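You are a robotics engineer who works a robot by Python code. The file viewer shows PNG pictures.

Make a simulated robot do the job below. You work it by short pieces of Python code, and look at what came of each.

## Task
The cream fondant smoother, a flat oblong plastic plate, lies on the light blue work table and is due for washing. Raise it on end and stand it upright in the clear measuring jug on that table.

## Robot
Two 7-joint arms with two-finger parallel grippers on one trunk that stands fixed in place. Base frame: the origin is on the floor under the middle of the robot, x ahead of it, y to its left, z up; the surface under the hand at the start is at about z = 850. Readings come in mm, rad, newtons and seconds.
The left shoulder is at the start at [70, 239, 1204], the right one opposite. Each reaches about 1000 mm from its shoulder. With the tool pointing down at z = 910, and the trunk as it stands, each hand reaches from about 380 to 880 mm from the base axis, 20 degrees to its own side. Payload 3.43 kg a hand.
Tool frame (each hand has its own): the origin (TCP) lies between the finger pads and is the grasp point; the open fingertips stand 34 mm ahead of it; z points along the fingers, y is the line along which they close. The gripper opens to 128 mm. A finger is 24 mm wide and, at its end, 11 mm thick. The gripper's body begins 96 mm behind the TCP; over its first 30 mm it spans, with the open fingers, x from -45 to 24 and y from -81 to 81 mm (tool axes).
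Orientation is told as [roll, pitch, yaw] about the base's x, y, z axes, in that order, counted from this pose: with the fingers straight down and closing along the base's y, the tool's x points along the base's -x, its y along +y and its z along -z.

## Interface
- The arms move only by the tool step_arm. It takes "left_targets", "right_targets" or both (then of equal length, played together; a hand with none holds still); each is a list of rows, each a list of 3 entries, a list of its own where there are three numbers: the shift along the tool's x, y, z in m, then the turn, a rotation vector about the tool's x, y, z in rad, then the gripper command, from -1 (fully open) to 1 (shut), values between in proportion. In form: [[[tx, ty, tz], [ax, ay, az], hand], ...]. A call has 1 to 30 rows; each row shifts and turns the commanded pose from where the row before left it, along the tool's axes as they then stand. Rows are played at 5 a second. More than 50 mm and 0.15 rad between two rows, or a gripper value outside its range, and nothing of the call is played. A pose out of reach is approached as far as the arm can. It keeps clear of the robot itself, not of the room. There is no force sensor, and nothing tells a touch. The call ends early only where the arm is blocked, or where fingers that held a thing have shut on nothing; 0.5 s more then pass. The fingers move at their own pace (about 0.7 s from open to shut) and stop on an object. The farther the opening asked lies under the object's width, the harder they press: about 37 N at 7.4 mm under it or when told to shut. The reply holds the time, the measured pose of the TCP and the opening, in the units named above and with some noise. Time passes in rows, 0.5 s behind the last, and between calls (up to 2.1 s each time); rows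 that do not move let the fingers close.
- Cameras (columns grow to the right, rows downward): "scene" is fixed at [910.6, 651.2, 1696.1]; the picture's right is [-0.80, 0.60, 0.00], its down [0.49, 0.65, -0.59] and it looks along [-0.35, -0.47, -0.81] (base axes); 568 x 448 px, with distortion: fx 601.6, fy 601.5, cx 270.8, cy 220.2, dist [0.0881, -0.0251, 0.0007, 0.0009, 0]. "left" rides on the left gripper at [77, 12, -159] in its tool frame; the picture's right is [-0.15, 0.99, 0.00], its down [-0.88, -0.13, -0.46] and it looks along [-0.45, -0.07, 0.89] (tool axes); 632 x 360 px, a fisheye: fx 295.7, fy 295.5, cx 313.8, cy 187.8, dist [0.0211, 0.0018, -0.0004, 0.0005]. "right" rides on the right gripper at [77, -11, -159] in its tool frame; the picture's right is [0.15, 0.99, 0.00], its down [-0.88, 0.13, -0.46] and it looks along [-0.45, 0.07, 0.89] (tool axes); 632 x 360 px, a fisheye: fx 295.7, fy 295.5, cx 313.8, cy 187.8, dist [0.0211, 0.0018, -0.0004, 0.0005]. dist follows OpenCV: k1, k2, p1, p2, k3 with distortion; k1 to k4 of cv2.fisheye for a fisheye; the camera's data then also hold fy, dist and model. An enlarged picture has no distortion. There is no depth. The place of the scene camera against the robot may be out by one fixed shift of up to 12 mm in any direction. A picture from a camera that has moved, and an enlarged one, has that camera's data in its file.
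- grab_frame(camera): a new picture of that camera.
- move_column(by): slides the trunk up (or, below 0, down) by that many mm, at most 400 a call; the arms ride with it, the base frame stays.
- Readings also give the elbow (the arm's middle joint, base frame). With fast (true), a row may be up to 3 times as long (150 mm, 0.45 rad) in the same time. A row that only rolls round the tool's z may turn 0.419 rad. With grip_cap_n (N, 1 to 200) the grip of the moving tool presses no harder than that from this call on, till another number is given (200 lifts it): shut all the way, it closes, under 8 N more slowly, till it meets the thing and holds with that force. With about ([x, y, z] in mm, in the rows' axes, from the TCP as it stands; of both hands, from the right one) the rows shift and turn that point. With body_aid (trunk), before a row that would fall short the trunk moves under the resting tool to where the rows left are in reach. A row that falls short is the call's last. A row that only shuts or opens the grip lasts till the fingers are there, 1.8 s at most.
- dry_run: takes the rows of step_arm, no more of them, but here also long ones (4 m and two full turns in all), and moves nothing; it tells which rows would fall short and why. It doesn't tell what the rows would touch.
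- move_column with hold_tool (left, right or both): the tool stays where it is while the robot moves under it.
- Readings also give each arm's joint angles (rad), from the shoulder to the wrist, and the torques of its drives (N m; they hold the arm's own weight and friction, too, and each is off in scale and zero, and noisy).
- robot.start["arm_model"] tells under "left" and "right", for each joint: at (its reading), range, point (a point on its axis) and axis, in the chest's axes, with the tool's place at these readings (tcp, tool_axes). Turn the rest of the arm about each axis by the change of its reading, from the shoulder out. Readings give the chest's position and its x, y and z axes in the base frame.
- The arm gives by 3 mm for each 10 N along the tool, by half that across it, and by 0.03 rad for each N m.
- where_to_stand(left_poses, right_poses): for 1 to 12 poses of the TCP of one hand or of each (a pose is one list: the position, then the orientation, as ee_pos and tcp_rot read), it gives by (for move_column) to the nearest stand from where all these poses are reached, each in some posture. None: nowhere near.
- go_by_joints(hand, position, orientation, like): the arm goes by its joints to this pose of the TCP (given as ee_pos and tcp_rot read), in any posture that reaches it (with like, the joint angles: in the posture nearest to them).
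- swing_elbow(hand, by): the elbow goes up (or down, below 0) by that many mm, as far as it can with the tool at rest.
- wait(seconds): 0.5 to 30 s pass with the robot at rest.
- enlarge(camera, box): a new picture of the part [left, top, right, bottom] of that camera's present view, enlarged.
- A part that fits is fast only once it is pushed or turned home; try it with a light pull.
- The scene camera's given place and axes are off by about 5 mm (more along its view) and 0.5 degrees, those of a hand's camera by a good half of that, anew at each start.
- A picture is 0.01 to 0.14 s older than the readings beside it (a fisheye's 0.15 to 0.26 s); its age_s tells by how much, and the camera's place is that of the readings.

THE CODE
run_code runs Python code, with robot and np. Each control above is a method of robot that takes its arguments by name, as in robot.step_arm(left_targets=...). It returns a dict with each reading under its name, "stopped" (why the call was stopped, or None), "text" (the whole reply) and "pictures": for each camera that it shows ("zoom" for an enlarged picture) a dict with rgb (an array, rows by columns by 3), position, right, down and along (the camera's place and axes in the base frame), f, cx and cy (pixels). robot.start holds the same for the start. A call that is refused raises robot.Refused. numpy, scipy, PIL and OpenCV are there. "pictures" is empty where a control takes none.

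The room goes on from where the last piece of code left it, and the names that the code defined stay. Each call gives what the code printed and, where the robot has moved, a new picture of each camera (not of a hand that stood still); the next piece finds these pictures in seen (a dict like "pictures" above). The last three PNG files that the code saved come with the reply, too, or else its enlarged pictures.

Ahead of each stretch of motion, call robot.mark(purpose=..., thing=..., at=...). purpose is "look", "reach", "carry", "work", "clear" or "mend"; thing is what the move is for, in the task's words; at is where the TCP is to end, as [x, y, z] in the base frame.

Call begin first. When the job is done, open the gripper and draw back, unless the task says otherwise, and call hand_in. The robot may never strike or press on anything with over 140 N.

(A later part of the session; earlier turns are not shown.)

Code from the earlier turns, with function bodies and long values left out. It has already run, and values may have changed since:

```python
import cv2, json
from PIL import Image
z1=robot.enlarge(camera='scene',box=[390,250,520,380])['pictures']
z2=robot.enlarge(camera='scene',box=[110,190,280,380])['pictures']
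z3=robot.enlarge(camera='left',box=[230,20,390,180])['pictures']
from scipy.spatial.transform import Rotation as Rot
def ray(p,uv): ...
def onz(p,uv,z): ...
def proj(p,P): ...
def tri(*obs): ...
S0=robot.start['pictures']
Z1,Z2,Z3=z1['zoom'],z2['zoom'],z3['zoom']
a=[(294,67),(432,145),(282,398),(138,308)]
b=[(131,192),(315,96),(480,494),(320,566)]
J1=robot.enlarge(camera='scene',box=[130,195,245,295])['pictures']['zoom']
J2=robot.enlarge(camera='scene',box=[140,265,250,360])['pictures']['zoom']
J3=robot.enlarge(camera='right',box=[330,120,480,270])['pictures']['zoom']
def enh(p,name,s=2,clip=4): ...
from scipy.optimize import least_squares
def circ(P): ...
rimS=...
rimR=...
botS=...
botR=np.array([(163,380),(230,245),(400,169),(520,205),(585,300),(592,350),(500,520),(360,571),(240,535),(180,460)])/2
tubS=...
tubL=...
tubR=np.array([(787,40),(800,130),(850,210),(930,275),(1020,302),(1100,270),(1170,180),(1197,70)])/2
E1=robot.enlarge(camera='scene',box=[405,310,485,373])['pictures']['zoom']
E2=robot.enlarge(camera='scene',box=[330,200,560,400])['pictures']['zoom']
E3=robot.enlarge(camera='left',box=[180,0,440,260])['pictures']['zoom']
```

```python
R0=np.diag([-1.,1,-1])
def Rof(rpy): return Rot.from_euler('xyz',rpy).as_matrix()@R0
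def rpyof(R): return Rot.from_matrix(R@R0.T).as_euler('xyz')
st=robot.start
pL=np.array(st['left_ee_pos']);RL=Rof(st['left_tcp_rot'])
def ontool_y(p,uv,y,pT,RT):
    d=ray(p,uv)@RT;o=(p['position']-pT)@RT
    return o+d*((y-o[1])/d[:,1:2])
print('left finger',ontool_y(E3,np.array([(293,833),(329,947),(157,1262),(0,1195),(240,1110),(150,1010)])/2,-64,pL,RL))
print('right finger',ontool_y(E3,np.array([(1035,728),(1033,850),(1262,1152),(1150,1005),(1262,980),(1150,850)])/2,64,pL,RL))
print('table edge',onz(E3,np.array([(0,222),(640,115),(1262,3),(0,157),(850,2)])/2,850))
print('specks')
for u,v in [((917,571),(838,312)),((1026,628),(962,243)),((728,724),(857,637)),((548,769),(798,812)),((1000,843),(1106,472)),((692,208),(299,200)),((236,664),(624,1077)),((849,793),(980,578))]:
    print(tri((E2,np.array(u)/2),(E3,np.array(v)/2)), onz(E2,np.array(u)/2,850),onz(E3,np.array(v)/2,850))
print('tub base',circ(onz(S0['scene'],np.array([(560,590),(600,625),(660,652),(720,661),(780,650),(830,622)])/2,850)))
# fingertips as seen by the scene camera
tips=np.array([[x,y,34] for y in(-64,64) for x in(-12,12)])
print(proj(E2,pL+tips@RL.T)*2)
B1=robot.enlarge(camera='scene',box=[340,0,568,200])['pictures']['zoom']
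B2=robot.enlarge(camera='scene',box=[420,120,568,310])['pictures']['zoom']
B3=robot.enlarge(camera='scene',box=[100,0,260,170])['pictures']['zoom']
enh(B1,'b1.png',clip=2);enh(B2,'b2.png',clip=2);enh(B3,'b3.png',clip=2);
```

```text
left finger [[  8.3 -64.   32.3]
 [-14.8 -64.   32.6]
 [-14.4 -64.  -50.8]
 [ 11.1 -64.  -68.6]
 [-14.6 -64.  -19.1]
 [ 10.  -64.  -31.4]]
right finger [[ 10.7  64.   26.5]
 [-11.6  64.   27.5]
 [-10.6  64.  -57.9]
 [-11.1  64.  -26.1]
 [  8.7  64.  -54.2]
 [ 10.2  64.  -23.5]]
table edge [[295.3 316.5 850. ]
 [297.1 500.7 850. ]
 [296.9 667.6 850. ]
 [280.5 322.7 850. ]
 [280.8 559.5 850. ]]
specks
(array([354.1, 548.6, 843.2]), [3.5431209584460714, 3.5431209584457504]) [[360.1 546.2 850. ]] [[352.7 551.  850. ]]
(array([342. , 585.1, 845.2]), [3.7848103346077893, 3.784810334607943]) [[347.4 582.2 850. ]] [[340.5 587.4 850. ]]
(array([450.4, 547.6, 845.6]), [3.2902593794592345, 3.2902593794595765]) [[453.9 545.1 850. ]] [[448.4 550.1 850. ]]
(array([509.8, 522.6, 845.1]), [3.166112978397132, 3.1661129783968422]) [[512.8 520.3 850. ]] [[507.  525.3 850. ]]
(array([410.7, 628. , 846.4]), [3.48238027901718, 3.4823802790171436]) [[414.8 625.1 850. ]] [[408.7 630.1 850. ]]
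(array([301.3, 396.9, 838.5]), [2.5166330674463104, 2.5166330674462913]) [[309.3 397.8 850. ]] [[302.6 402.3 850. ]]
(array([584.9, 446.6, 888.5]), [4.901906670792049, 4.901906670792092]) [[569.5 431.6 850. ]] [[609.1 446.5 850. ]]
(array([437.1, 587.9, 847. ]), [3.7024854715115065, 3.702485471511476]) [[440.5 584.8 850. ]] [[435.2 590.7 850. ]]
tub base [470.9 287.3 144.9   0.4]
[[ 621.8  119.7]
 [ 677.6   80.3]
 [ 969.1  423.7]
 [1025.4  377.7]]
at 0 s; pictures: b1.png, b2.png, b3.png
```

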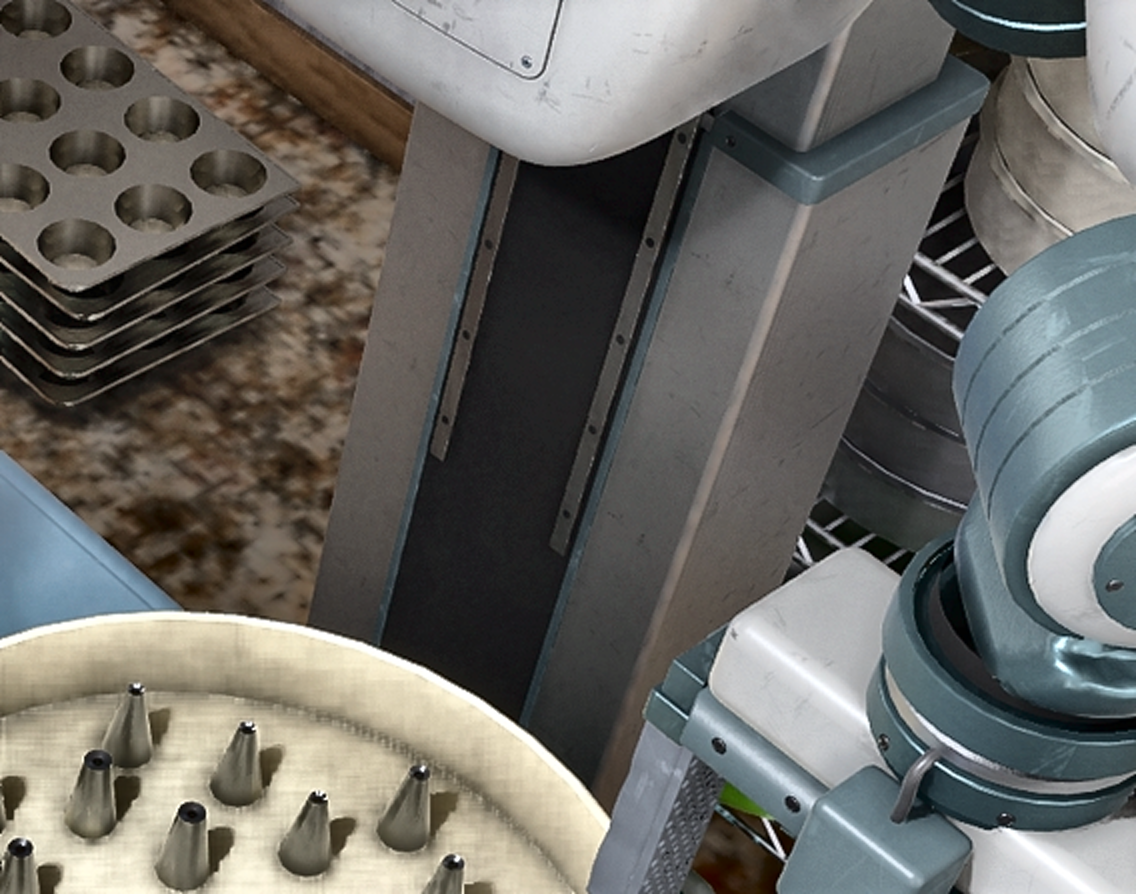

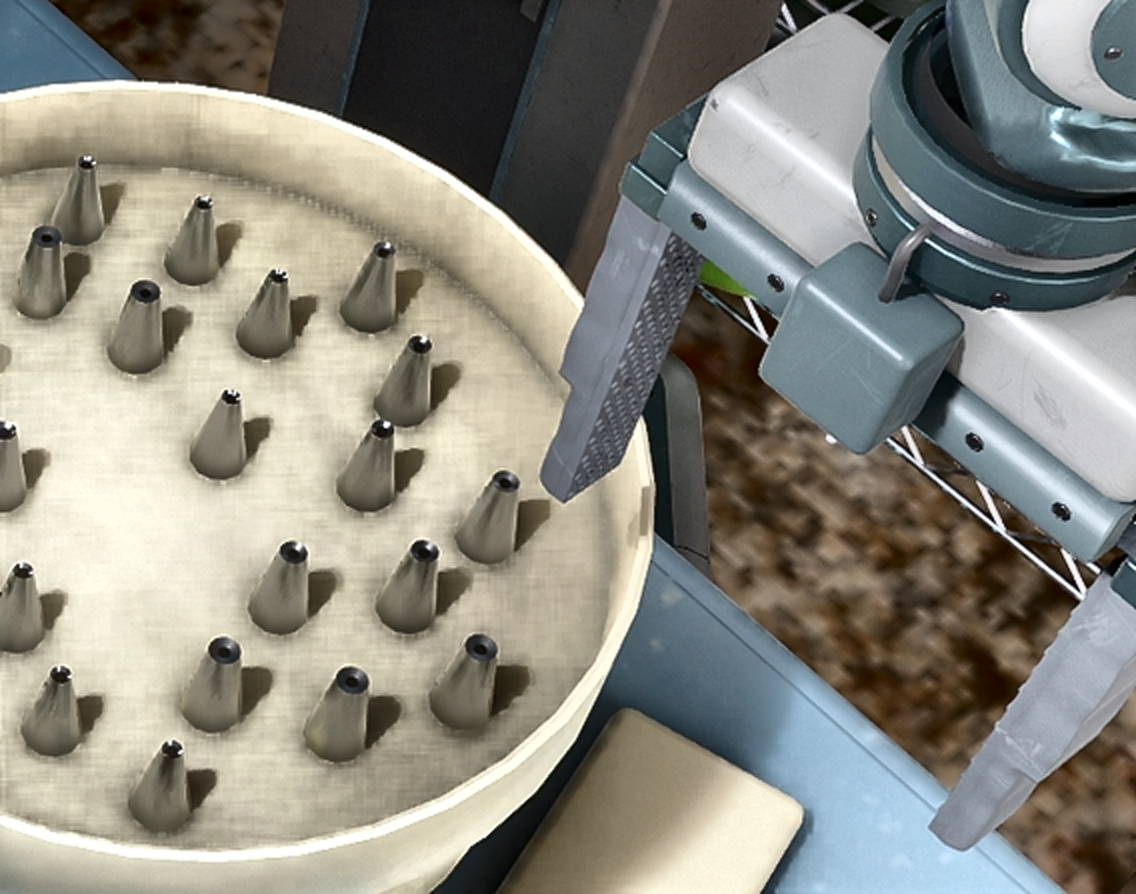

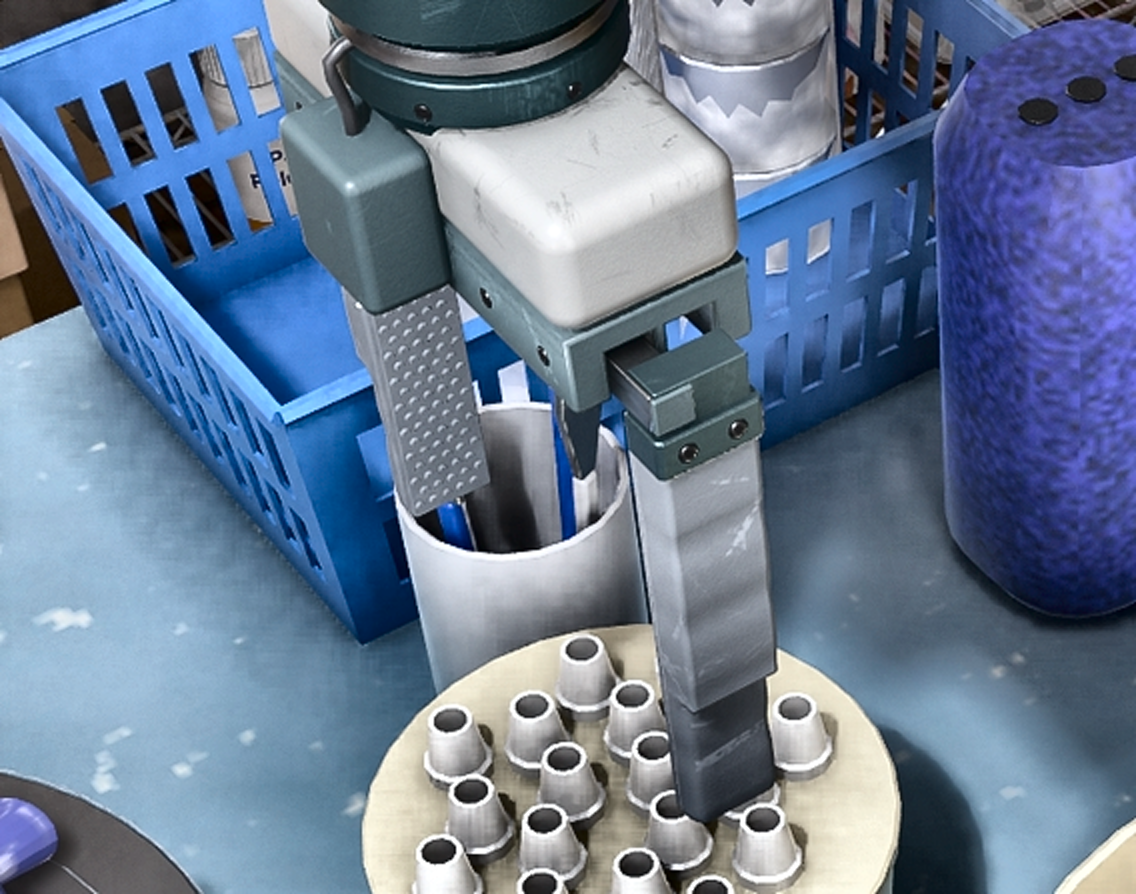

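```python
pR=np.array(st['right_ee_pos']);RR=Rof(st['right_tcp_rot'])
def ontool_x(p,uv,x,pT,RT):
    d=ray(p,uv)@RT;o=(p['position']-pT)@RT
    return o+d*((x-o[0])/d[:,0:1])
print(ontool_x(J3,np.array([(575,371),(610,371),(640,375),(690,405),(730,455),(765,500),(850,583),(880,595),(920,602),(1000,665),(1100,790),(1262,960),(900,770),(1200,1135)])/2,12,pR,RR))
print(ontool_y(J3,np.array([(575,371),(507,585),(890,1262),(900,770),(1200,1135)])/2,64,pR,RR))
print('shelf',onz(B2,np.array([(900,455),(1080,590)])/2,150),onz(B2,np.array([(900,455),(1080,590)])/2,300))
sp=np.array([(215,318),(280,250),(365,185),(440,115),(515,90),(590,104),(680,145),(770,185),(840,235),(915,320)])/2
P=onz(J1,sp,1020);c=circ(onz(J1,rimS,1020))
print(np.c_[np.degrees(np.arctan2(P[:,1]-c[1],P[:,0]-c[0])),np.linalg.norm(P[:,:2]-c[:2],axis=1)])
F1=robot.enlarge(camera='left',box=[180,140,280,240])['pictures']['zoom']
F2=robot.enlarge(camera='left',box=[385,115,485,215])['pictures']['zoom']
F3=robot.enlarge(camera='right',box=[150,115,250,215])['pictures']['zoom']
enh(F1,'f1.png',clip=2);enh(F2,'f2.png',clip=2);enh(F3,'f3.png',clip=2);
```

```text
[[ 12.   63.6  26.4]
 [ 12.   67.4  27.8]
 [ 12.   70.3  27.9]
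 [ 12.   72.9  21.6]
 [ 12.   72.6  10.4]
 [ 12.   72.3   1.3]
 [ 12.   73.6 -13.1]
 [ 12.   75.3 -14.6]
 [ 12.   78.4 -14.9]
 [ 12.   80.3 -24. ]
 [ 12.   79.  -40.7]
 [ 12.   79.4 -58.5]
 [ 12.   65.1 -41.5]
 [ 12.   66.  -75.3]]
[[ 11.6  64.   27.4]
 [-11.   64.   27.4]
 [-10.6  64.  -61.9]
 [ 12.9  64.  -43.1]
 [ 13.6  64.  -77.5]]
shelf [[-398.2  204.3  150. ]
 [-405.4  346.6  150. ]] [[-271.2  247.7  300. ]
 [-277.7  376.1  300. ]]
[[ -62.6   59.5]
 [ -77.6   59.4]
 [ -94.    61.1]
 [-107.6   68.9]
 [-117.7   70.9]
 [-127.5   67.2]
 [-141.6   61.1]
 [-157.4   59.5]
 [-171.9   58.8]
 [ 168.3   59.6]]
at 0 s; pictures: f1.png, f2.png, f3.png
```

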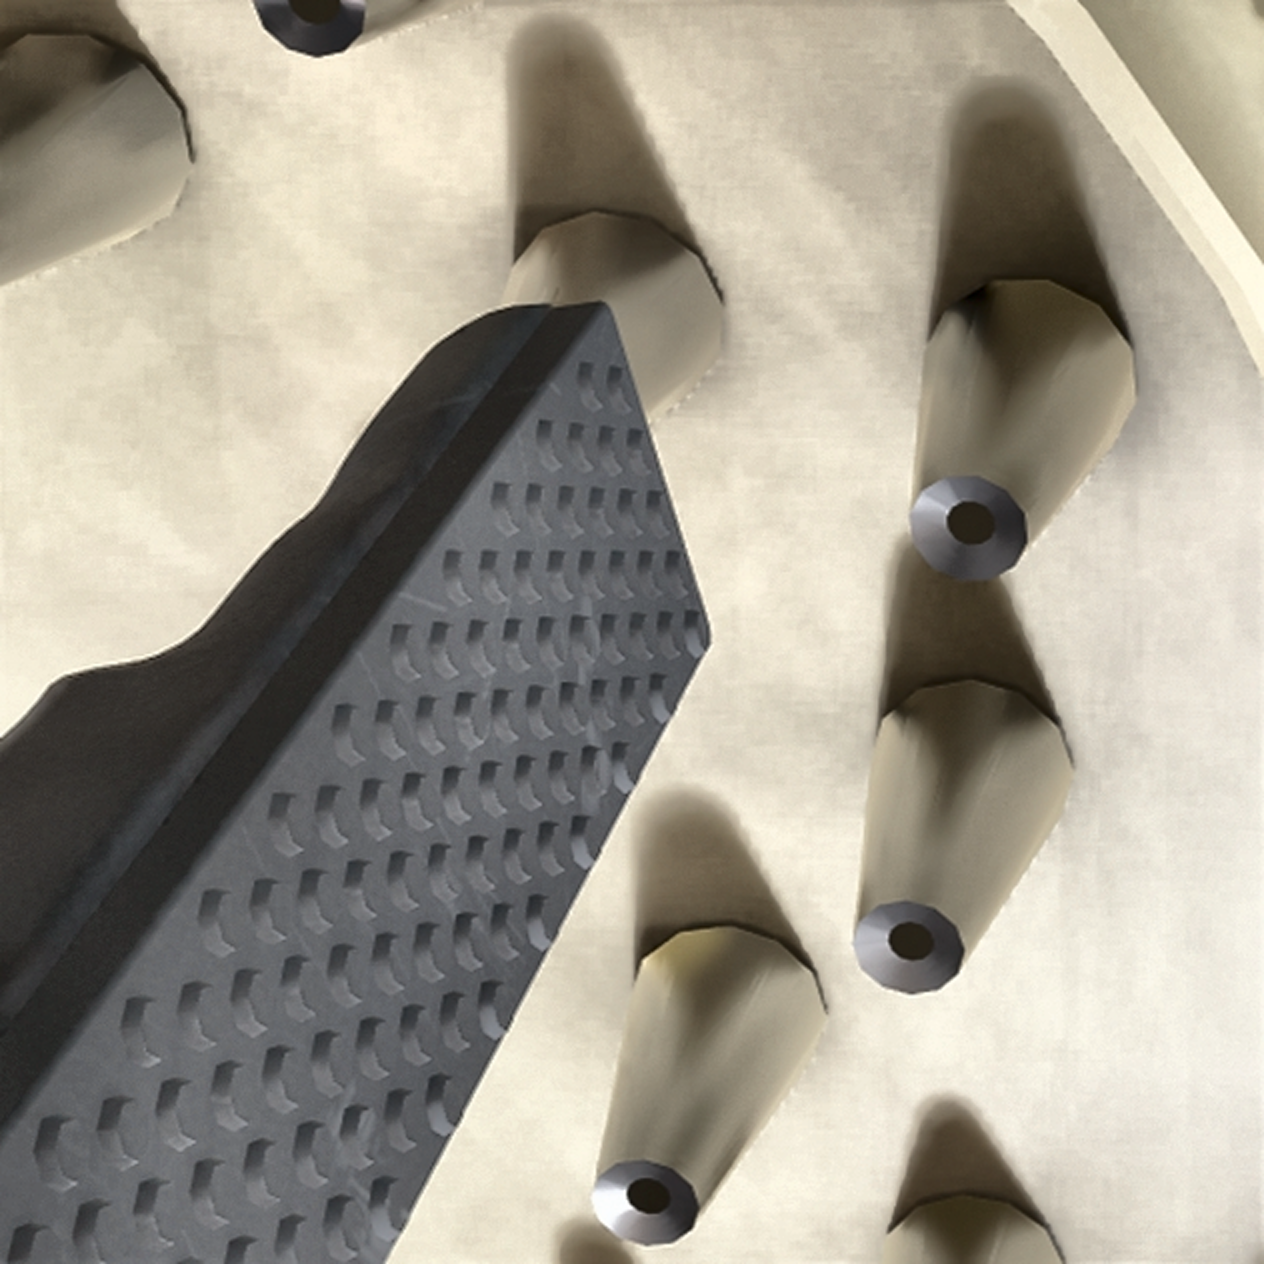

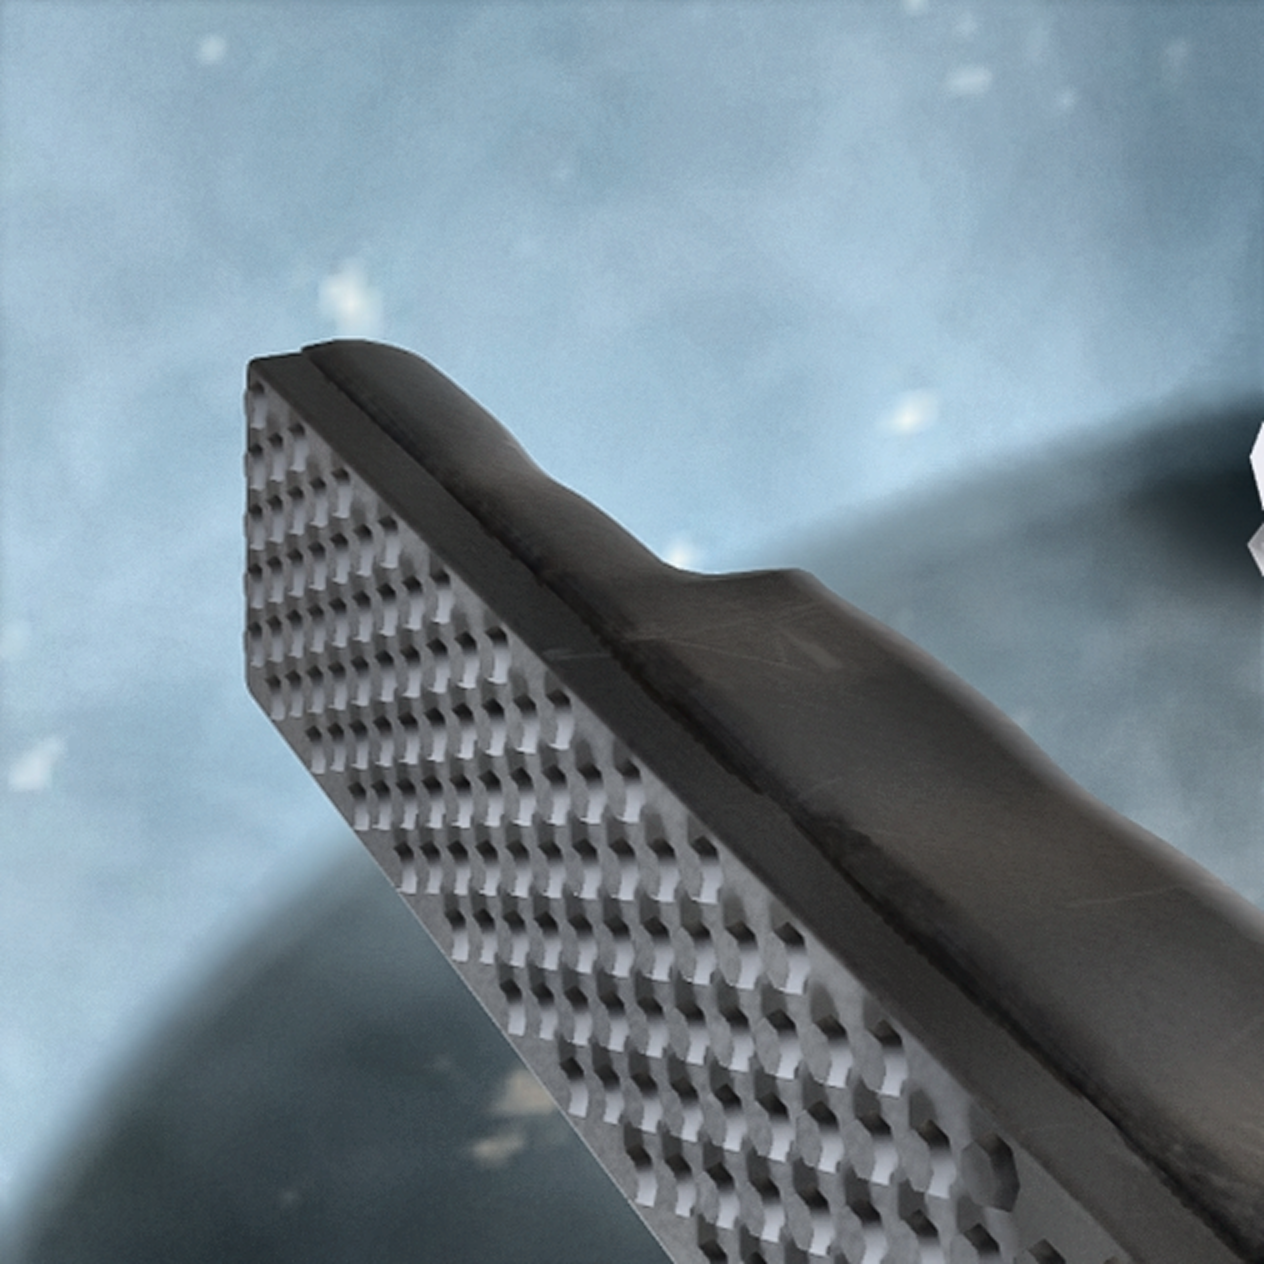

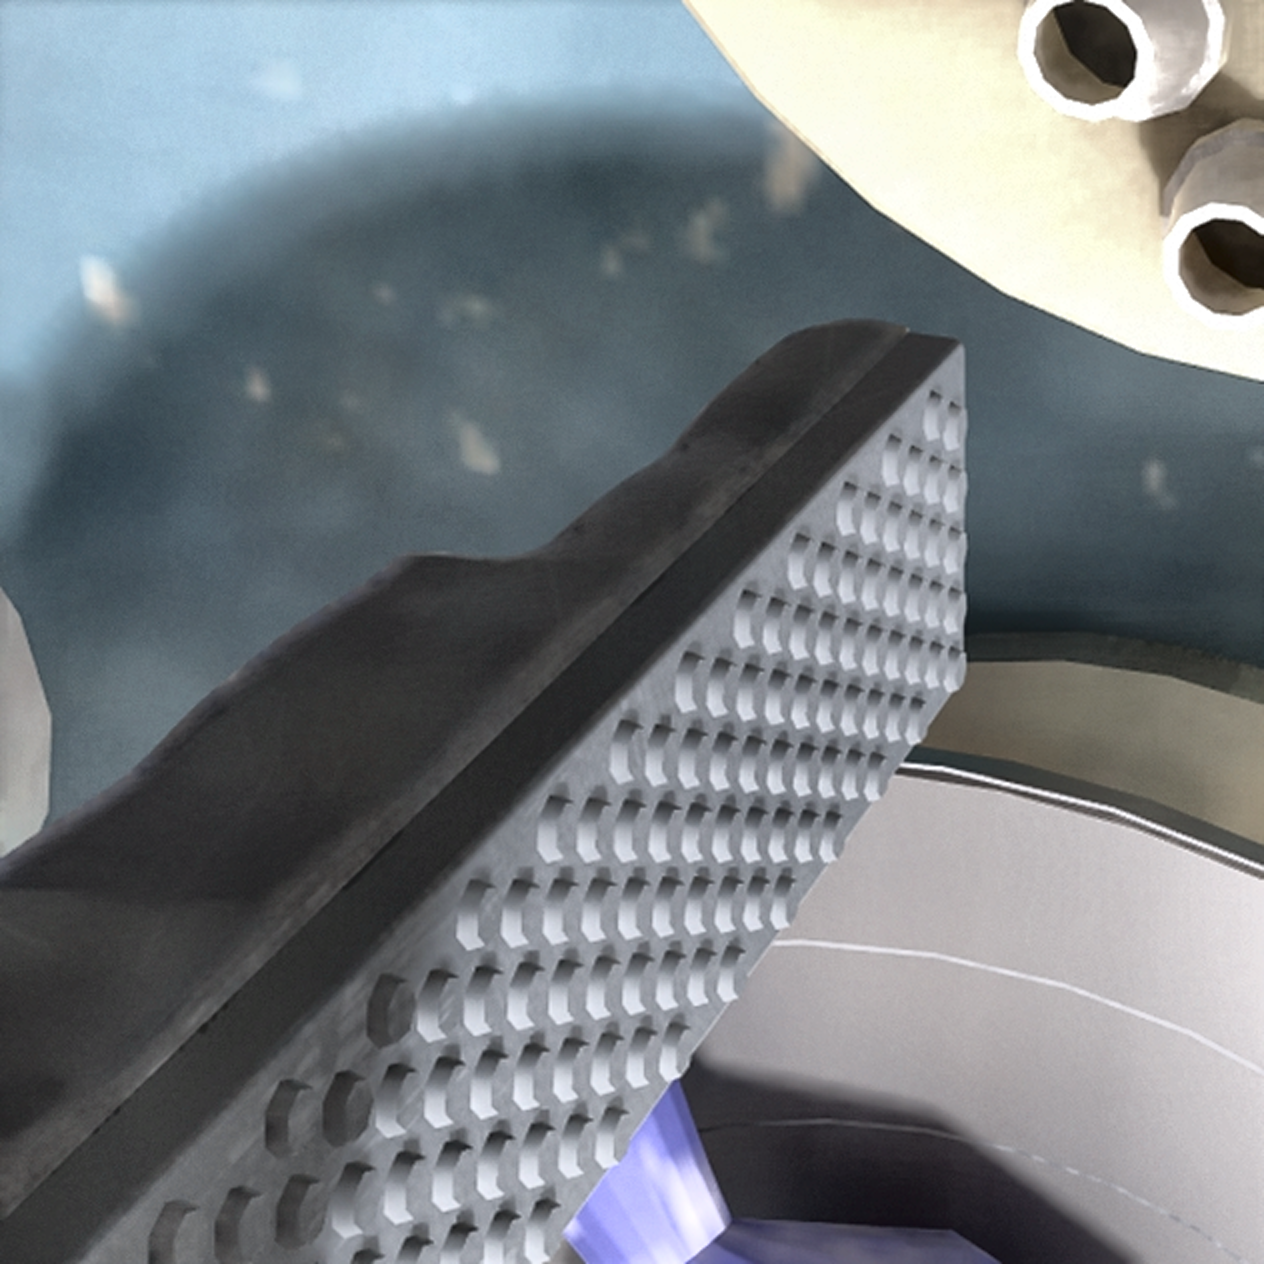

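```python
def Rtool(yaw,pitch_down):
    # heading yaw (deg); tool z pitched below the horizontal by pitch_down (90 = straight down)
    return Rot.from_euler('z',yaw,degrees=True).as_matrix()@Rot.from_euler('y',pitch_down-90,degrees=True).as_matrix()@R0
C=onz(Z3,b,855);print(C)
u=(C[2]+C[3]-C[0]-C[1]);u/=np.linalg.norm(u);yawP=np.degrees(np.arctan2(u[1],u[0]));near=(C[0]+C[1])/2
print(yawP,near)
def grasp_pose(a,s=22,h=1,zt=850):
    R=Rtool(yawP,a);corner=near+u*s;corner[2]=zt+h
    return corner-R@np.array([12,0,34.]),R
jug=np.array([728,226,0.])
def pose(p,R): return [float(x) for x in list(p)+list(rpyof(R))]
for a_ in (15,20,25,30):
    g=grasp_pose(a_);print(a_,g[0],robot.where_to_stand(left_poses=[pose(*g)])['text'])
    for yw in (-28,0,17,45,62,90):
        R=Rtool(yw,90+a_)
        ps=[pose(jug+[0,0,z]-R@np.array([12,0,34.]),R) for z in (982,1170)]
        print('   ',yw,robot.where_to_stand(left_poses=ps+[pose(*g)])['text'])
```

```text
[[357.7 425.8 855. ]
 [338.4 492.8 855. ]
 [482.6 535.8 855. ]
 [503.4 469.2 855. ]]
16.608246438932756 [348.1 459.3 855. ]
15 [340.7 457.1 871.4] by: 0.0
    -28 by: None
    0 by: None
    17 by: None
    45 by: 100.0
    62 by: 100.0
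    90 by: 100.0
20 [342.5 457.6 873.9] by: 100.0
    -28 by: None
    0 by: None
    17 by: None
    45 by: None
    62 by: 100.0
    90 by: 100.0
25 [344.5 458.2 876.2] by: 100.0
    -28 by: None
    0 by: None
    17 by: None
    45 by: None
    62 by: None
    90 by: 100.0
30 [346.7 458.9 878.4] by: 100.0
    -28 by: None
    0 by: None
    17 by: None
    45 by: None
    62 by: None
    90 by: 100.0
at 0 s; pictures: scene
```

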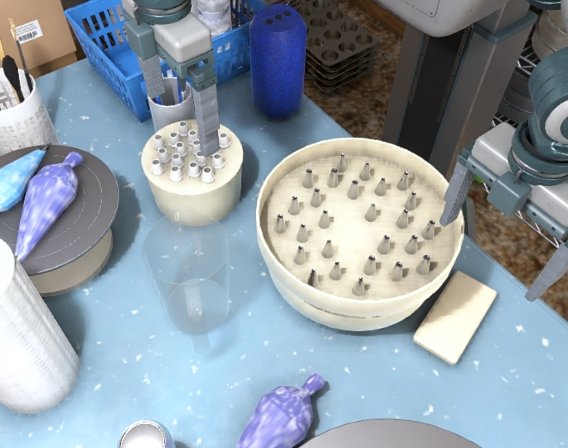

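```python
AM=st['arm_model'];CH=np.array(st['chest position']);CA=np.array(st['chest axes']).T
def fk(q,hand='left',ch=CH,ca=CA):
    m=AM[hand];R=np.eye(3);t=np.zeros(3);pts=[]
    for i in range(7):
        p=np.array(m['point'][i]);ax=np.array(m['axis'][i]);ax=ax/np.linalg.norm(ax)
        pts.append(R@p+t)
        Ri=cv2.Rodrigues(ax*(q[i]-m['at'][i]))[0]
        t=R@(p-Ri@p)+t;R=R@Ri
    return ca@(R@np.array(m['tcp'])+t)+ch, ca@R@np.array(m['tool_axes']).T, np.array(pts)@ca.T+ch
q0=np.array(st['left_joint angles']);r=fk(q0);print(r[0],r[2])
print(np.linalg.norm(r[2][3]-r[2][1]),np.linalg.norm(r[2][5]-r[2][3]))
lim=np.array(AM['left']['range'])
def ik(p,R,q,dz=0,hand='left',w=0.5):
    def f(x):
        P,RR_,_=fk(x,hand,CH+[0,0,dz])
        return np.r_[P-p,200*Rot.from_matrix(RR_@R.T).as_rotvec(),w*(x-q)]
    s=least_squares(f,np.clip(q,lim[:,0]+1e-3,lim[:,1]-1e-3),bounds=(lim[:,0],lim[:,1]))
    return s.x,np.linalg.norm(s.fun[:6])
np.set_printoptions(precision=2,suppress=True,linewidth=160)
for dz in (100,170,250):
  for a_ in (15,20):
    g=grasp_pose(a_);q,e=ik(*g,q0,dz);print(dz,a_,'grasp',q,round(e,2),fk(q,ch=CH+[0,0,dz])[2][[3,5]].ravel())
    for yw in (-28,17,45,62,80,100):
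        R=Rtool(yw,90+a_)
        for z in (982,1170):
            q,e=ik(jug+[0,0,z]-R@np.array([12,0,34.]),R,np.array([1.6,.3,-.6,1.,1.2,-1.9,0.5]),dz)
            print('     ',yw,z,q,round(e,1),fk(q,ch=CH+[0,0,dz])[2][3])
```

```text
[ 425.5  483.7 1081.7] [[  70.9  164.  1204.3]
 [  70.9  240.1 1204.3]
 [  93.1  365.9 1190.1]
 [ 174.   655.9 1170.9]
 [ 267.7  618.2 1220.6]
 [ 425.1  483.4 1317.8]
 [ 425.3  483.4 1262.8]]
429.67659700147374 338.1669602220618
100 15 grasp [ 0.06  1.29 -1.48  2.23 -1.09 -1.54  2.21] 0.01 [  82.84  643.02 1155.57  122.21  391.91  932.52]
      -28 982 [ 1.31  0.22 -1.02  0.78  1.03 -1.97 -0.05] 0.0 [ 484.78  306.91 1210.19]
      -28 1170 [ 1.72  0.24 -1.5   0.71  1.58 -2.01 -0.02] 0.0 [ 489.98  309.57 1368.73]
      17 982 [ 1.27  0.26 -0.84  0.74  1.04 -1.96  0.65] 0.0 [ 478.8   325.81 1199.93]
      17 1170 [ 1.67  0.3  -1.35  0.66  1.6  -2.01  0.71] 0.0 [ 486.94  334.98 1354.47]
      45 982 [ 1.18  0.32 -0.7   0.9   1.05 -1.96  1.16] 0.0 [ 462.56  356.71 1171.55]
      45 1170 [ 1.58  0.39 -1.11  0.84  1.52 -2.01  1.28] 0.0 [ 477.89  376.58 1322.77]
      62 982 [ 1.11  0.35 -0.6   1.02  1.02 -1.95  1.48] 0.0 [ 449.09  371.36 1148.22]
      62 1170 [ 1.51  0.44 -0.96  0.97  1.45 -2.01  1.63] 0.0 [ 470.52  397.8  1297.63]
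      80 982 [ 1.03  0.36 -0.48  1.16  0.94 -1.97  1.8 ] 0.0 [ 434.02  376.15 1119.21]
      80 1170 [ 1.43  0.47 -0.83  1.11  1.38 -2.01  1.99] 0.0 [ 462.5   413.7  1270.84]
      100 982 [ 0.93  0.32 -0.32  1.31  0.8  -2.01  2.12] 0.0 [ 418.85  364.19 1084.85]
      100 1170 [ 1.36  0.49 -0.72  1.26  1.3  -2.01  2.38] 0.0 [ 454.63  424.19 1245.33]
100 20 grasp [ 0.04  1.33 -1.42  2.28 -0.99 -1.47  2.18] 0.01 [  80.76  648.72 1171.86  129.96  394.22  954.66]
      -28 982 [ 1.35  0.13 -1.04  0.55  0.98 -1.98 -0.15] 0.0 [ 492.94  265.39 1227.75]
      -28 1170 [ 1.77  0.12 -1.78  0.46  1.76 -2.01 -0.17] 0.0 [ 493.32  258.03 1380.76]
      17 982 [ 1.34  0.18 -0.84  0.46  1.03 -1.95  0.51] 0.0 [ 490.68  290.65 1227.84]
      17 1170 [ 1.74  0.17 -1.68  0.34  1.88 -2.01  0.52] 0.0 [ 493.14  281.31 1372.32]
      45 982 [ 1.22  0.3  -0.7   0.75  1.08 -1.96  1.09] 0.0 [ 469.7   346.42 1184.84]
      45 1170 [ 1.61  0.36 -1.17  0.7   1.61 -2.01  1.2 ] 0.0 [ 481.12  364.71 1332.64]
      62 982 [ 1.13  0.35 -0.59  0.93  1.08 -1.94  1.43] 0.0 [ 451.77  370.92 1154.49]
      62 1170 [ 1.51  0.43 -0.94  0.89  1.5  -2.01  1.59] 0.0 [ 471.26  395.9  1297.4 ]
      80 982 [ 1.03  0.37 -0.46  1.12  1.02 -1.94  1.77] 0.0 [ 431.66  382.8  1119.6 ]
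      80 1170 [ 1.4   0.47 -0.75  1.08  1.4  -2.01  1.97] 0.0 [ 460.74  415.32 1260.35]
      100 982 [ 0.9   0.32 -0.25  1.31  0.83 -1.99  2.09] 0.0 [ 412.34  365.45 1075.55]
      100 1170 [ 1.3   0.49 -0.61  1.28  1.29 -2.01  2.37] 0.0 [ 450.58  425.24 1225.66]
170 15 grasp [ 0.12  1.17 -1.57  2.02 -1.1  -1.54  2.31] 0.01 [  93.87  621.99 1178.74  122.21  391.9   932.52]
      -28 982 [ 1.24  0.19 -1.04  0.69  0.98 -1.85 -0.09] 0.0 [ 478.79  293.36 1250.17]
      -28 1170 [ 1.55  0.26 -1.3   0.78  1.37 -2.01  0.02] 0.0 [ 493.05  320.07 1375.73]
      17 982 [ 1.21  0.23 -0.86  0.64  1.   -1.84  0.58] 0.0 [ 473.7   312.92 1243.64]
      17 1170 [ 1.5   0.31 -1.12  0.75  1.38 -2.01  0.73] 0.0 [ 487.86  342.88 1360.34]
      45 982 [ 1.12  0.31 -0.73  0.82  1.01 -1.84  1.1 ] 0.0 [ 454.73  348.72 1214.63]
      45 1170 [ 1.41  0.38 -0.92  0.9   1.33 -2.01  1.27] 0.0 [ 475.83  376.39 1328.83]
      62 982 [ 1.04  0.34 -0.63  0.96  0.99 -1.84  1.42] 0.0 [ 438.6   365.99 1191.09]
      62 1170 [ 1.34  0.42 -0.8   1.03  1.28 -2.01  1.6 ] 0.0 [ 466.19  393.28 1304.33]
      80 982 [ 0.96  0.35 -0.51  1.1   0.92 -1.85  1.74] 0.0 [ 419.95  373.68 1162.3 ]
      80 1170 [ 1.26  0.44 -0.68  1.17  1.22 -2.01  1.95] 0.0 [ 455.61  405.48 1278.04]
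      100 982 [ 0.85  0.31 -0.33  1.25  0.75 -1.89  2.06] 0.0 [ 400.1   360.3  1125.69]
      100 1170 [ 1.19  0.46 -0.59  1.31  1.15 -2.01  2.33] 0.0 [ 445.    412.73 1252.37]
170 20 grasp [ 0.07  1.21 -1.49  2.08 -1.02 -1.45  2.26] 0.01 [  87.14  629.61 1193.67  129.96  394.22  954.67]
      -28 982 [ 1.3   0.05 -1.03  0.36  0.91 -1.83 -0.24] 0.0 [ 489.2   235.08 1276.22]
      -28 1170 [ 1.6   0.17 -1.47  0.58  1.46 -2.01 -0.09] 0.0 [ 498.34  279.87 1392.31]
      17 982 [ 1.33  0.08 -0.85  0.17  0.96 -1.77  0.35] 1.2 [ 493.    249.34 1294.54]
      17 1170 [ 1.56  0.23 -1.25  0.5   1.49 -2.01  0.6 ] 0.0 [ 495.12  307.93 1380.99]
      45 982 [ 1.16  0.27 -0.72  0.65  1.05 -1.84  1.01] 0.0 [ 464.96  334.55 1231.41]
      45 1170 [ 1.44  0.36 -0.95  0.77  1.4  -2.01  1.2 ] 0.0 [ 479.91  366.89 1338.99]
      62 982 [ 1.07  0.34 -0.62  0.86  1.05 -1.83  1.36] 0.0 [ 443.26  363.79 1199.16]
      62 1170 [ 1.34  0.41 -0.77  0.95  1.33 -2.01  1.56] 0.0 [ 467.13  391.18 1305.1 ]
      80 982 [ 0.96  0.37 -0.49  1.05  0.99 -1.82  1.7 ] 0.0 [ 418.69  379.25 1163.81]
      80 1170 [ 1.23  0.44 -0.61  1.13  1.24 -2.01  1.92] 0.0 [ 453.24  405.56 1269.16]
      100 982 [ 0.83  0.32 -0.29  1.25  0.81 -1.85  2.04] 0.0 [ 393.15  367.6  1120.28]
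      100 1170 [ 1.13  0.45 -0.48  1.32  1.14 -2.01  2.3 ] 0.0 [ 439.45  411.13 1234.52]
250 15 grasp [ 0.2   1.02 -1.71  1.75 -1.08 -1.55  2.46] 0.01 [ 116.12  588.82 1207.39  122.22  391.9   932.53]
      -28 982 [ 1.19  0.09 -1.03  0.43  0.91 -1.67 -0.21] 0.0 [ 475.27  252.02 1309.51]
      -28 1170 [ 1.37  0.24 -1.06  0.8   1.09 -2.01 -0.02] 0.0 [ 488.56  312.29 1383.83]
      17 982 [ 1.2   0.12 -0.87  0.32  0.96 -1.64  0.42] 0.0 [ 477.09  267.28 1316.84]
      17 1170 [ 1.32  0.27 -0.86  0.76  1.1  -2.01  0.68] 0.0 [ 482.53  330.86 1370.99]
      45 982 [ 1.08  0.26 -0.76  0.64  0.98 -1.68  0.99] 0.0 [ 452.12  326.37 1275.82]
      45 1170 [ 1.23  0.33 -0.71  0.91  1.08 -2.01  1.19] 0.0 [ 467.74  359.46 1340.78]
      62 982 [ 0.99  0.31 -0.67  0.81  0.96 -1.68  1.32] 0.0 [ 432.4   350.72 1250.08]
      62 1170 [ 1.16  0.36 -0.6   1.04  1.05 -2.01  1.51] 0.0 [ 455.7   373.15 1317.02]
      80 982 [ 0.9   0.33 -0.55  0.97  0.89 -1.69  1.66] 0.0 [ 409.57  364.48 1220.94]
      80 1170 [ 1.09  0.37 -0.5   1.17  1.   -2.01  1.84] 0.0 [ 442.22  381.84 1291.04]
      100 982 [ 0.79  0.31 -0.38  1.14  0.75 -1.71  2.  ] 0.0 [ 384.26  358.91 1185.38]
      100 1170 [ 1.01  0.38 -0.42  1.32  0.93 -2.01  2.21] 0.0 [ 428.22  385.02 1264.7 ]
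250 20 grasp [ 0.15  1.07 -1.62  1.82 -1.03 -1.45  2.4 ] 0.01 [ 104.94  599.91 1221.94  129.96  394.21  954.68]
      -28 982 [ 1.24 -0.02 -0.96  0.17  0.8  -1.63 -0.32] 10.1 [ 481.43  205.67 1332.21]
      -28 1170 [ 1.42  0.15 -1.14  0.58  1.11 -2.01 -0.12] 0.0 [ 496.06  274.87 1402.88]
      17 982 [ 1.23  0.07 -0.79  0.17  0.89 -1.63  0.34] 13.3 [ 483.03  248.92 1333.08]
      17 1170 [ 1.38  0.2  -0.87  0.51  1.08 -2.01  0.55] 0.0 [ 492.45  298.42 1395.04]
      45 982 [ 1.17  0.17 -0.76  0.32  1.02 -1.64  0.82] 0.0 [ 472.67  292.34 1311.21]
      45 1170 [ 1.26  0.31 -0.7   0.78  1.12 -2.01  1.12] 0.0 [ 473.67  350.39 1353.18]
      62 982 [ 1.03  0.29 -0.66  0.68  1.03 -1.67  1.24] 0.0 [ 440.97  344.3  1262.43]
      62 1170 [ 1.17  0.36 -0.58  0.95  1.1  -2.    1.46] 0.0 [ 457.66  372.14 1321.62]
      80 982 [ 0.91  0.34 -0.53  0.92  0.97 -1.66  1.61] 0.0 [ 410.35  368.47 1224.25]
      80 1170 [ 1.07  0.37 -0.45  1.14  1.03 -2.    1.81] 0.0 [ 439.89  383.02 1286.84]
      100 982 [ 0.77  0.32 -0.34  1.13  0.81 -1.68  1.96] 0.0 [ 377.79  366.15 1181.25]
      100 1170 [ 0.97  0.36 -0.31  1.32  0.92 -2.01  2.16] 0.0 [ 422.02  380.49 1250.28]
at 0 s; pictures: none, as the robot has not moved
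```

```python
from scipy.interpolate import PchipInterpolator
def gcmd(o): return float(np.clip(1-2*o/128,-1,1))
def rows_from(p,R,poses,grips):
    rows=[]
    for (p2,R2),g in zip(poses,grips):
        rows.append([[float(x) for x in R.T@(p2-p)/1000],[float(x) for x in Rot.from_matrix(R.T@R2).as_rotvec()],float(g)]);p,R=p2,R2
    return rows
def spline(way,ts,n,ease=0.5):
    # way: rows of x,y,z,yaw,pitch
    f=PchipInterpolator(ts,np.array(way,float));s=np.arange(1,n+1)/n
    s=(1-ease)*s+ease*(1-np.cos(np.pi*s))/2
    W=f(ts[0]+s*(ts[-1]-ts[0]));return [(w[:3],Rtool(w[3],w[4])) for w in W]
def rowmax(rows): return max(np.linalg.norm(r[0]) for r in rows)*1000,max(np.linalg.norm(r[1]) for r in rows)
def hand_pts(o):
    P=[]
    for sg in(-1,1):
        for z in np.arange(-96,35,5):
            th=11 if z>-8 else 17
            for x in(-12,12):
                for y in(o/2,o/2+th):P.append((x,sg*y,z))
    for z in(-96,-126,-160):
        for x in(-45,24):
            for y in np.linspace(-81,81,7):P.append((x,y,z))
    for x in(55,105):
        for y in(-30,55):
            for z in(-140,-190):P.append((x,y,z))
    return np.array(P,float)
def dcyl(P,c,r,top):
    dr=np.linalg.norm(P[:,:2]-c,axis=1)-r;dz=P[:,2]-top
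    return np.where((dr>0)&(dz>0),np.hypot(dr,dz),np.maximum(dr,dz)).min()
TUB=np.array([487,308.])
def dtable(P):
    dx=280-P[:,0];dz=P[:,2]-850
    return np.where((dx>0)&(dz>0),np.hypot(dx,dz),np.maximum(dx,dz)).min()
G=grasp_pose(20)
mid=G[0]-u*38+[0,0,62]
way=[[*pL,0,90],[345,468,1035,9,66],[*mid,yawP,36]]
ps=spline(way,[0,.46,1],12)
q,_=ik(pL,RL,q0,200)
for i,(p,R) in enumerate(ps):
    o=max(88,128-10*(i+1));P=p+hand_pts(o)@R.T
    q,e=ik(p,R,q,200)
    print(p,round(dcyl(P,TUB,153,995)),round(dtable(P)),q,fk(q,ch=CH+[0,0,200])[2][3])
print(rowmax(rows_from(pL,RL,ps,[0]*12)))
print('cup',tri((S0['scene'],(170,92)),(S0['right'],(145,33))))
print('roll',circ(onz(S0['scene'],np.array([(0,800),(30,820),(70,826),(120,808),(150,770),(158,730)])/2,850)))
def camat(c,p,R,p0,R0_):
    d=dict(S0[c]);M=R@R0_.T
    d['position']=p+M@(S0[c]['position']-p0)
    for k in('right','down','along'):d[k]=M@S0[c][k]
    return d
for p,yw in(([680,-60,1190],0),([650,-50,1190],25),([650,-40,1190],45)):
    print(p,yw,proj(camat('right',np.array(p,float),Rtool(yw,90),pR,RR),[[728,226,850],[728,226,1020],[728,226,1100]]).ravel())
```

```text
[ 416.84  483.96 1075.36] 46 191 [ 0.59  1.48 -0.81  2.16  1.35 -1.4   0.69] [ 125.26  664.34 1363.43]
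[ 402.19  481.37 1070.62] 41 186 [ 0.54  1.55 -0.84  2.24  1.29 -1.28  0.77] [ 107.87  667.74 1385.39]
[ 385.46  478.21 1063.7 ] 33 178 [ 0.5   1.62 -0.9   2.32  1.18 -1.13  0.88] [  91.29  669.24 1409.43]
[ 368.33  474.57 1054.43] 25 168 [ 0.47  1.68 -0.99  2.4   0.99 -1.01  1.04] [  78.43  668.96 1429.32]
[ 352.88  470.59 1043.01] 18 157 [ 0.44  1.71 -1.11  2.46  0.72 -0.92  1.26] [  70.85  668.36 1438.79]
[ 340.85  466.43 1029.85] 10 144 [ 0.42  1.71 -1.23  2.51  0.4  -0.91  1.49] [  69.07  668.63 1435.29]
[ 330.23  462.27 1014.21] 6 129 [ 0.49  1.68 -1.45  2.51  0.08 -0.93  1.7 ] [  67.39  669.47 1419.42]
[321.12 458.26 996.76] 9 112 [ 0.5   1.62 -1.6   2.51 -0.21 -1.03  1.88] [  75.07  669.62 1394.61]
[314.19 454.59 978.88] 10 96 [ 0.43  1.55 -1.67  2.49 -0.43 -1.16  2.01] [  85.61  667.71 1365.09]
[309.62 451.38 962.  ] 11 80 [ 0.37  1.48 -1.7   2.44 -0.59 -1.26  2.09] [  93.31  663.59 1335.31]
[307.1  448.75 947.36] 11 67 [ 0.33  1.41 -1.72  2.39 -0.69 -1.34  2.14] [  98.29  658.18 1309.1 ]
[306.05 446.76 935.9 ] 10 56 [ 0.3   1.37 -1.73  2.35 -0.76 -1.39  2.18] [ 101.24  652.87 1288.96]
(np.float64(20.088347658050008), np.float64(0.105112032061631))
cup (array([ 560.29, -115.79,  958.25]), [0.4970531539929924, 0.4970531539930259])
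roll [973.19 176.61  56.37   1.26]
[680, -60, 1190] 0 [457.64 146.16 505.13 186.41 536.72 215.77]
[650, -50, 1190] 25 [406.19 204.56 433.89 259.56 451.48 297.02]
[650, -40, 1190] 45 [360.22 222.97 373.88 282.4  382.49 322.33]
at 0 s; pictures: none, as the robot has not moved
```

```python
lowL=np.array([(0,407),(130,437),(300,500),(370,550),(440,615),(500,690),(540,762)])/2
lowS=np.array([(0,520),(80,565),(200,588),(320,570),(400,537),(460,492),(500,452)])/2
for z in (850,860,870,880,890,900): print(z,circ(onz(E3,lowL[2:],z)),circ(onz(E2,lowS,z)),np.linalg.norm(onz(E3,lowL,z)[:,:2]-TUB,axis=1))
nrm=np.array([-u[1],u[0],0])
mid=G[0]-u*48+nrm*8+[0,0,52]
way=[[*pL,0,90],[345,492,1025,9,64],[*mid,yawP,34]]
ps=spline(way,[0,.46,1],11)
DZ=220
q,_=ik(pL,RL,q0,DZ)
for i,(p,R) in enumerate(ps):
    o=max(86,128-8*(i+1));P=p+hand_pts(o)@R.T
    q,e=ik(p,R,q,DZ)
    print(p,round(dcyl(P,TUB,153,995)),round(dtable(P)),q,fk(q,ch=CH+[0,0,DZ])[2][3])
print(rowmax(rows_from(pL,RL,ps,[0]*12)))
# carry
q,e=ik(*G,q,DZ);print(q)
plate=np.array([near+u*s+nrm*w+[0,0,h] for s in np.linspace(0,151,9) for w in(-35,0,35) for h in(-5,5)]);plT=(plate-G[0])@G[1]
top=jug+[0,0,1170]-Rtool(68,110)@np.array([0,0,34.])
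way2=[[*G[0],yawP,20],[*(G[0]+nrm*22+[0,0,45]),yawP+2,20],[385,520,1050,24,42],[540,430,1200,44,82],[*top,68,110]]
ps2=spline(way2,[0,.1,.35,.68,1],26)
for p,R in ps2:
    P=p+np.r_[hand_pts(70),plT]@R.T;q,e=ik(p,R,q,DZ)
    print(p,round(dcyl(P,TUB,153,995)),round(dtable(P)),round(dcyl(P,jug[:2],100,1020)),round(e,1),q,fk(q,ch=CH+[0,0,DZ])[2][3])
print('turntable')
ttS=np.array([(606,895),(680,857),(790,838),(880,850),(975,893)])/2
ttR=np.array([(1057,575),(1075,495),(1130,410),(1200,340),(1255,318),(1100,617),(1180,590),(1250,515)])/2
for z in (960,980,1000,1020): print(z,circ(onz(S0['scene'],ttS,z)),circ(onz(S0['right'],ttR,z)))
```

```text
850 [518.25 261.48 181.94   0.09] [478.6  305.19 126.99   1.  ] [146.38 134.61 128.87 126.5  125.89 127.63 130.76]
860 [513.98 267.55 177.24   0.09] [483.71 309.28 125.49   0.98] [145.79 135.52 131.15 129.13 128.6  130.03 132.57]
870 [509.7  273.62 172.54   0.09] [488.81 313.37 123.99   0.97] [145.38 136.56 133.47 131.77 131.31 132.45 134.45]
880 [505.43 279.69 167.84   0.08] [493.92 317.46 122.49   0.96] [145.16 137.71 135.81 134.42 134.02 134.91 136.39]
890 [501.16 285.75 163.14   0.08] [499.02 321.55 120.99   0.95] [145.11 138.99 138.18 137.07 136.73 137.38 138.39]
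900 [496.88 291.82 158.44   0.08] [504.13 325.64 119.48   0.94] [145.25 140.38 140.59 139.73 139.45 139.87 140.46]
[ 416.18  487.85 1073.35] 44 189 [ 0.54  1.47 -0.83  2.15  1.31 -1.34  0.69] [ 123.65  664.2  1379.97]
[ 400.48  489.76 1065.92] 36 181 [ 0.49  1.56 -0.88  2.22  1.23 -1.18  0.77] [ 104.2   668.09 1406.54]
[ 382.49  491.16 1055.75] 26 170 [ 0.44  1.64 -0.96  2.29  1.06 -1.01  0.92] [  87.4   669.34 1433.48]
[ 364.06  491.86 1042.84] 20 157 [ 0.41  1.69 -1.08  2.36  0.79 -0.86  1.14] [  75.9   668.85 1451.69]
[ 347.34  492.   1027.57] 19 142 [ 0.4   1.71 -1.23  2.4   0.42 -0.8   1.43] [  69.92  668.65 1455.02]
[ 333.03  490.26 1010.28] 25 125 [ 0.37  1.69 -1.37  2.42  0.03 -0.83  1.73] [  70.54  669.33 1443.26]
[320.26 484.39 991.25] 28 107 [ 0.31  1.63 -1.47  2.42 -0.3  -0.95  1.96] [  76.84  669.65 1416.87]
[309.86 475.94 971.85] 28 89 [ 0.24  1.54 -1.53  2.39 -0.53 -1.09  2.09] [  83.13  667.34 1380.44]
[302.21 466.71 953.63] 27 72 [ 0.18  1.45 -1.56  2.34 -0.68 -1.22  2.16] [  86.33  661.56 1342.22]
[297.15 458.25 937.96] 25 58 [ 0.14  1.37 -1.58  2.29 -0.78 -1.32  2.2 ] [  86.91  653.71 1309.05]
[294.18 451.57 925.9 ] 23 47 [ 0.11  1.31 -1.59  2.24 -0.85 -1.39  2.22] [  86.32  646.02 1284.31]
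(np.float64(23.66186767305281), np.float64(0.11859467673023318))
[ 0.12  1.12 -1.57  1.92 -1.03 -1.45  2.34]
[339.95 462.31 883.  ] 3 9 237 0.0 [ 0.12  1.15 -1.57  1.95 -1.03 -1.45  2.34] [  95.77  616.78 1219.09]
[337.88 467.69 893.86] 9 20 244 0.0 [ 0.12  1.17 -1.56  1.98 -1.02 -1.46  2.34] [  94.34  621.91 1228.63]
[336.55 473.6  906.66] 15 33 250 0.0 [ 0.12  1.2  -1.56  2.02 -1.01 -1.47  2.33] [  93.07  627.5  1239.79]
[336.21 479.77 921.58] 20 48 257 0.0 [ 0.12  1.23 -1.56  2.06 -1.   -1.48  2.33] [  92.05  633.44 1252.69]
[338.11 486.95 939.  ] 25 62 263 0.0 [ 0.13  1.28 -1.55  2.11 -0.97 -1.47  2.31] [  91.7   640.96 1271.04]
[342.98 495.27 958.87] 30 76 268 0.0 [ 0.15  1.34 -1.54  2.18 -0.9  -1.43  2.29] [  91.82  649.89 1296.85]
[350.76 503.99 980.8 ] 34 87 273 0.0 [ 0.19  1.42 -1.51  2.26 -0.79 -1.37  2.26] [  91.41  658.56 1329.04]
[ 361.06  512.01 1004.18] 37 98 276 0.0 [ 0.24  1.5  -1.47  2.33 -0.63 -1.28  2.2 ] [  89.3   665.17 1364.47]
[ 373.15  517.9  1028.18] 39 109 278 0.0 [ 0.31  1.58 -1.41  2.4  -0.42 -1.19  2.12] [  85.18  668.68 1397.46]
[ 386.    519.98 1051.8 ] 44 120 277 0.0 [ 0.37  1.63 -1.32  2.44 -0.17 -1.13  2.  ] [  80.91  669.63 1421.27]
[ 401.58  516.64 1077.78] 56 134 271 0.0 [ 0.45  1.65 -1.21  2.46  0.14 -1.12  1.85] [  79.65  669.57 1433.16]
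[ 421.36  508.03 1106.84] 62 150 259 0.0 [ 0.55  1.63 -1.08  2.46  0.49 -1.19  1.67] [  86.53  669.45 1428.64]
[ 444.42  495.12 1136.16] 67 167 243 0.0 [ 0.67  1.55 -0.96  2.41  0.81 -1.35  1.54] [ 109.12  667.68 1406.58]
[ 469.66  479.09 1162.79] 67 183 222 0.0 [ 0.81  1.42 -0.89  2.32  1.04 -1.55  1.47] [ 149.03  660.08 1378.27]
[ 495.91  461.23 1183.85] 65 195 198 0.0 [ 0.93  1.29 -0.86  2.21  1.18 -1.71  1.47] [ 196.4   645.39 1356.5 ]
[ 522.    442.84 1196.82] 63 201 172 0.0 [ 1.01  1.18 -0.85  2.08  1.27 -1.82  1.49] [ 240.06  626.62 1343.12]
[ 546.96  424.91 1200.15] 58 199 145 0.0 [ 1.06  1.08 -0.86  1.96  1.32 -1.88  1.52] [ 275.32  607.02 1333.8 ]
[ 571.55  405.14 1200.64] 53 196 115 0.0 [ 1.1   1.   -0.86  1.84  1.36 -1.92  1.55] [ 306.37  586.03 1326.87]
[ 595.92  383.24 1201.03] 50 195 83 0.0 [ 1.13  0.91 -0.87  1.73  1.38 -1.94  1.58] [ 334.67  563.53 1322.2 ]
[ 619.71  360.11 1201.33] 48 193 51 0.0 [ 1.15  0.83 -0.87  1.62  1.4  -1.95  1.61] [ 360.    540.16 1319.45]
[ 642.55  336.63 1201.57] 48 193 25 0.0 [ 1.18  0.76 -0.87  1.51  1.41 -1.95  1.64] [ 382.31  516.53 1318.37]
[ 664.12  313.55 1201.73] 48 193 23 0.0 [ 1.2   0.69 -0.87  1.41  1.41 -1.94  1.66] [ 401.69  493.2  1318.78]
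[ 684.12  291.54 1201.84] 49 193 23 0.0 [ 1.22  0.63 -0.87  1.31  1.42 -1.93  1.68] [ 418.28  470.67 1320.48]
[ 702.29  271.14 1201.91] 56 194 24 0.0 [ 1.24  0.57 -0.87  1.22  1.41 -1.91  1.69] [ 432.29  449.38 1323.23]
[ 718.42  252.78 1201.94] 69 195 25 0.0 [ 1.26  0.52 -0.87  1.13  1.41 -1.89  1.7 ] [ 443.91  429.74 1326.77]
[ 732.36  236.78 1201.95] 83 195 25 0.0 [ 1.28  0.47 -0.87  1.06  1.41 -1.87  1.7 ] [ 453.38  412.1  1330.79]
turntable
960 [765.04 705.3  196.67   0.51] [781.7  745.83 202.87   5.27]
980 [768.99 703.83 191.33   0.5 ] [768.95 707.17 190.9    4.96]
1000 [772.95 702.36 185.98   0.48] [756.2  668.5  178.93   4.65]
1020 [776.9  700.89 180.64   0.47] [743.45 629.83 166.96   4.34]
at 0 s; pictures: none, as the robot has not moved
```

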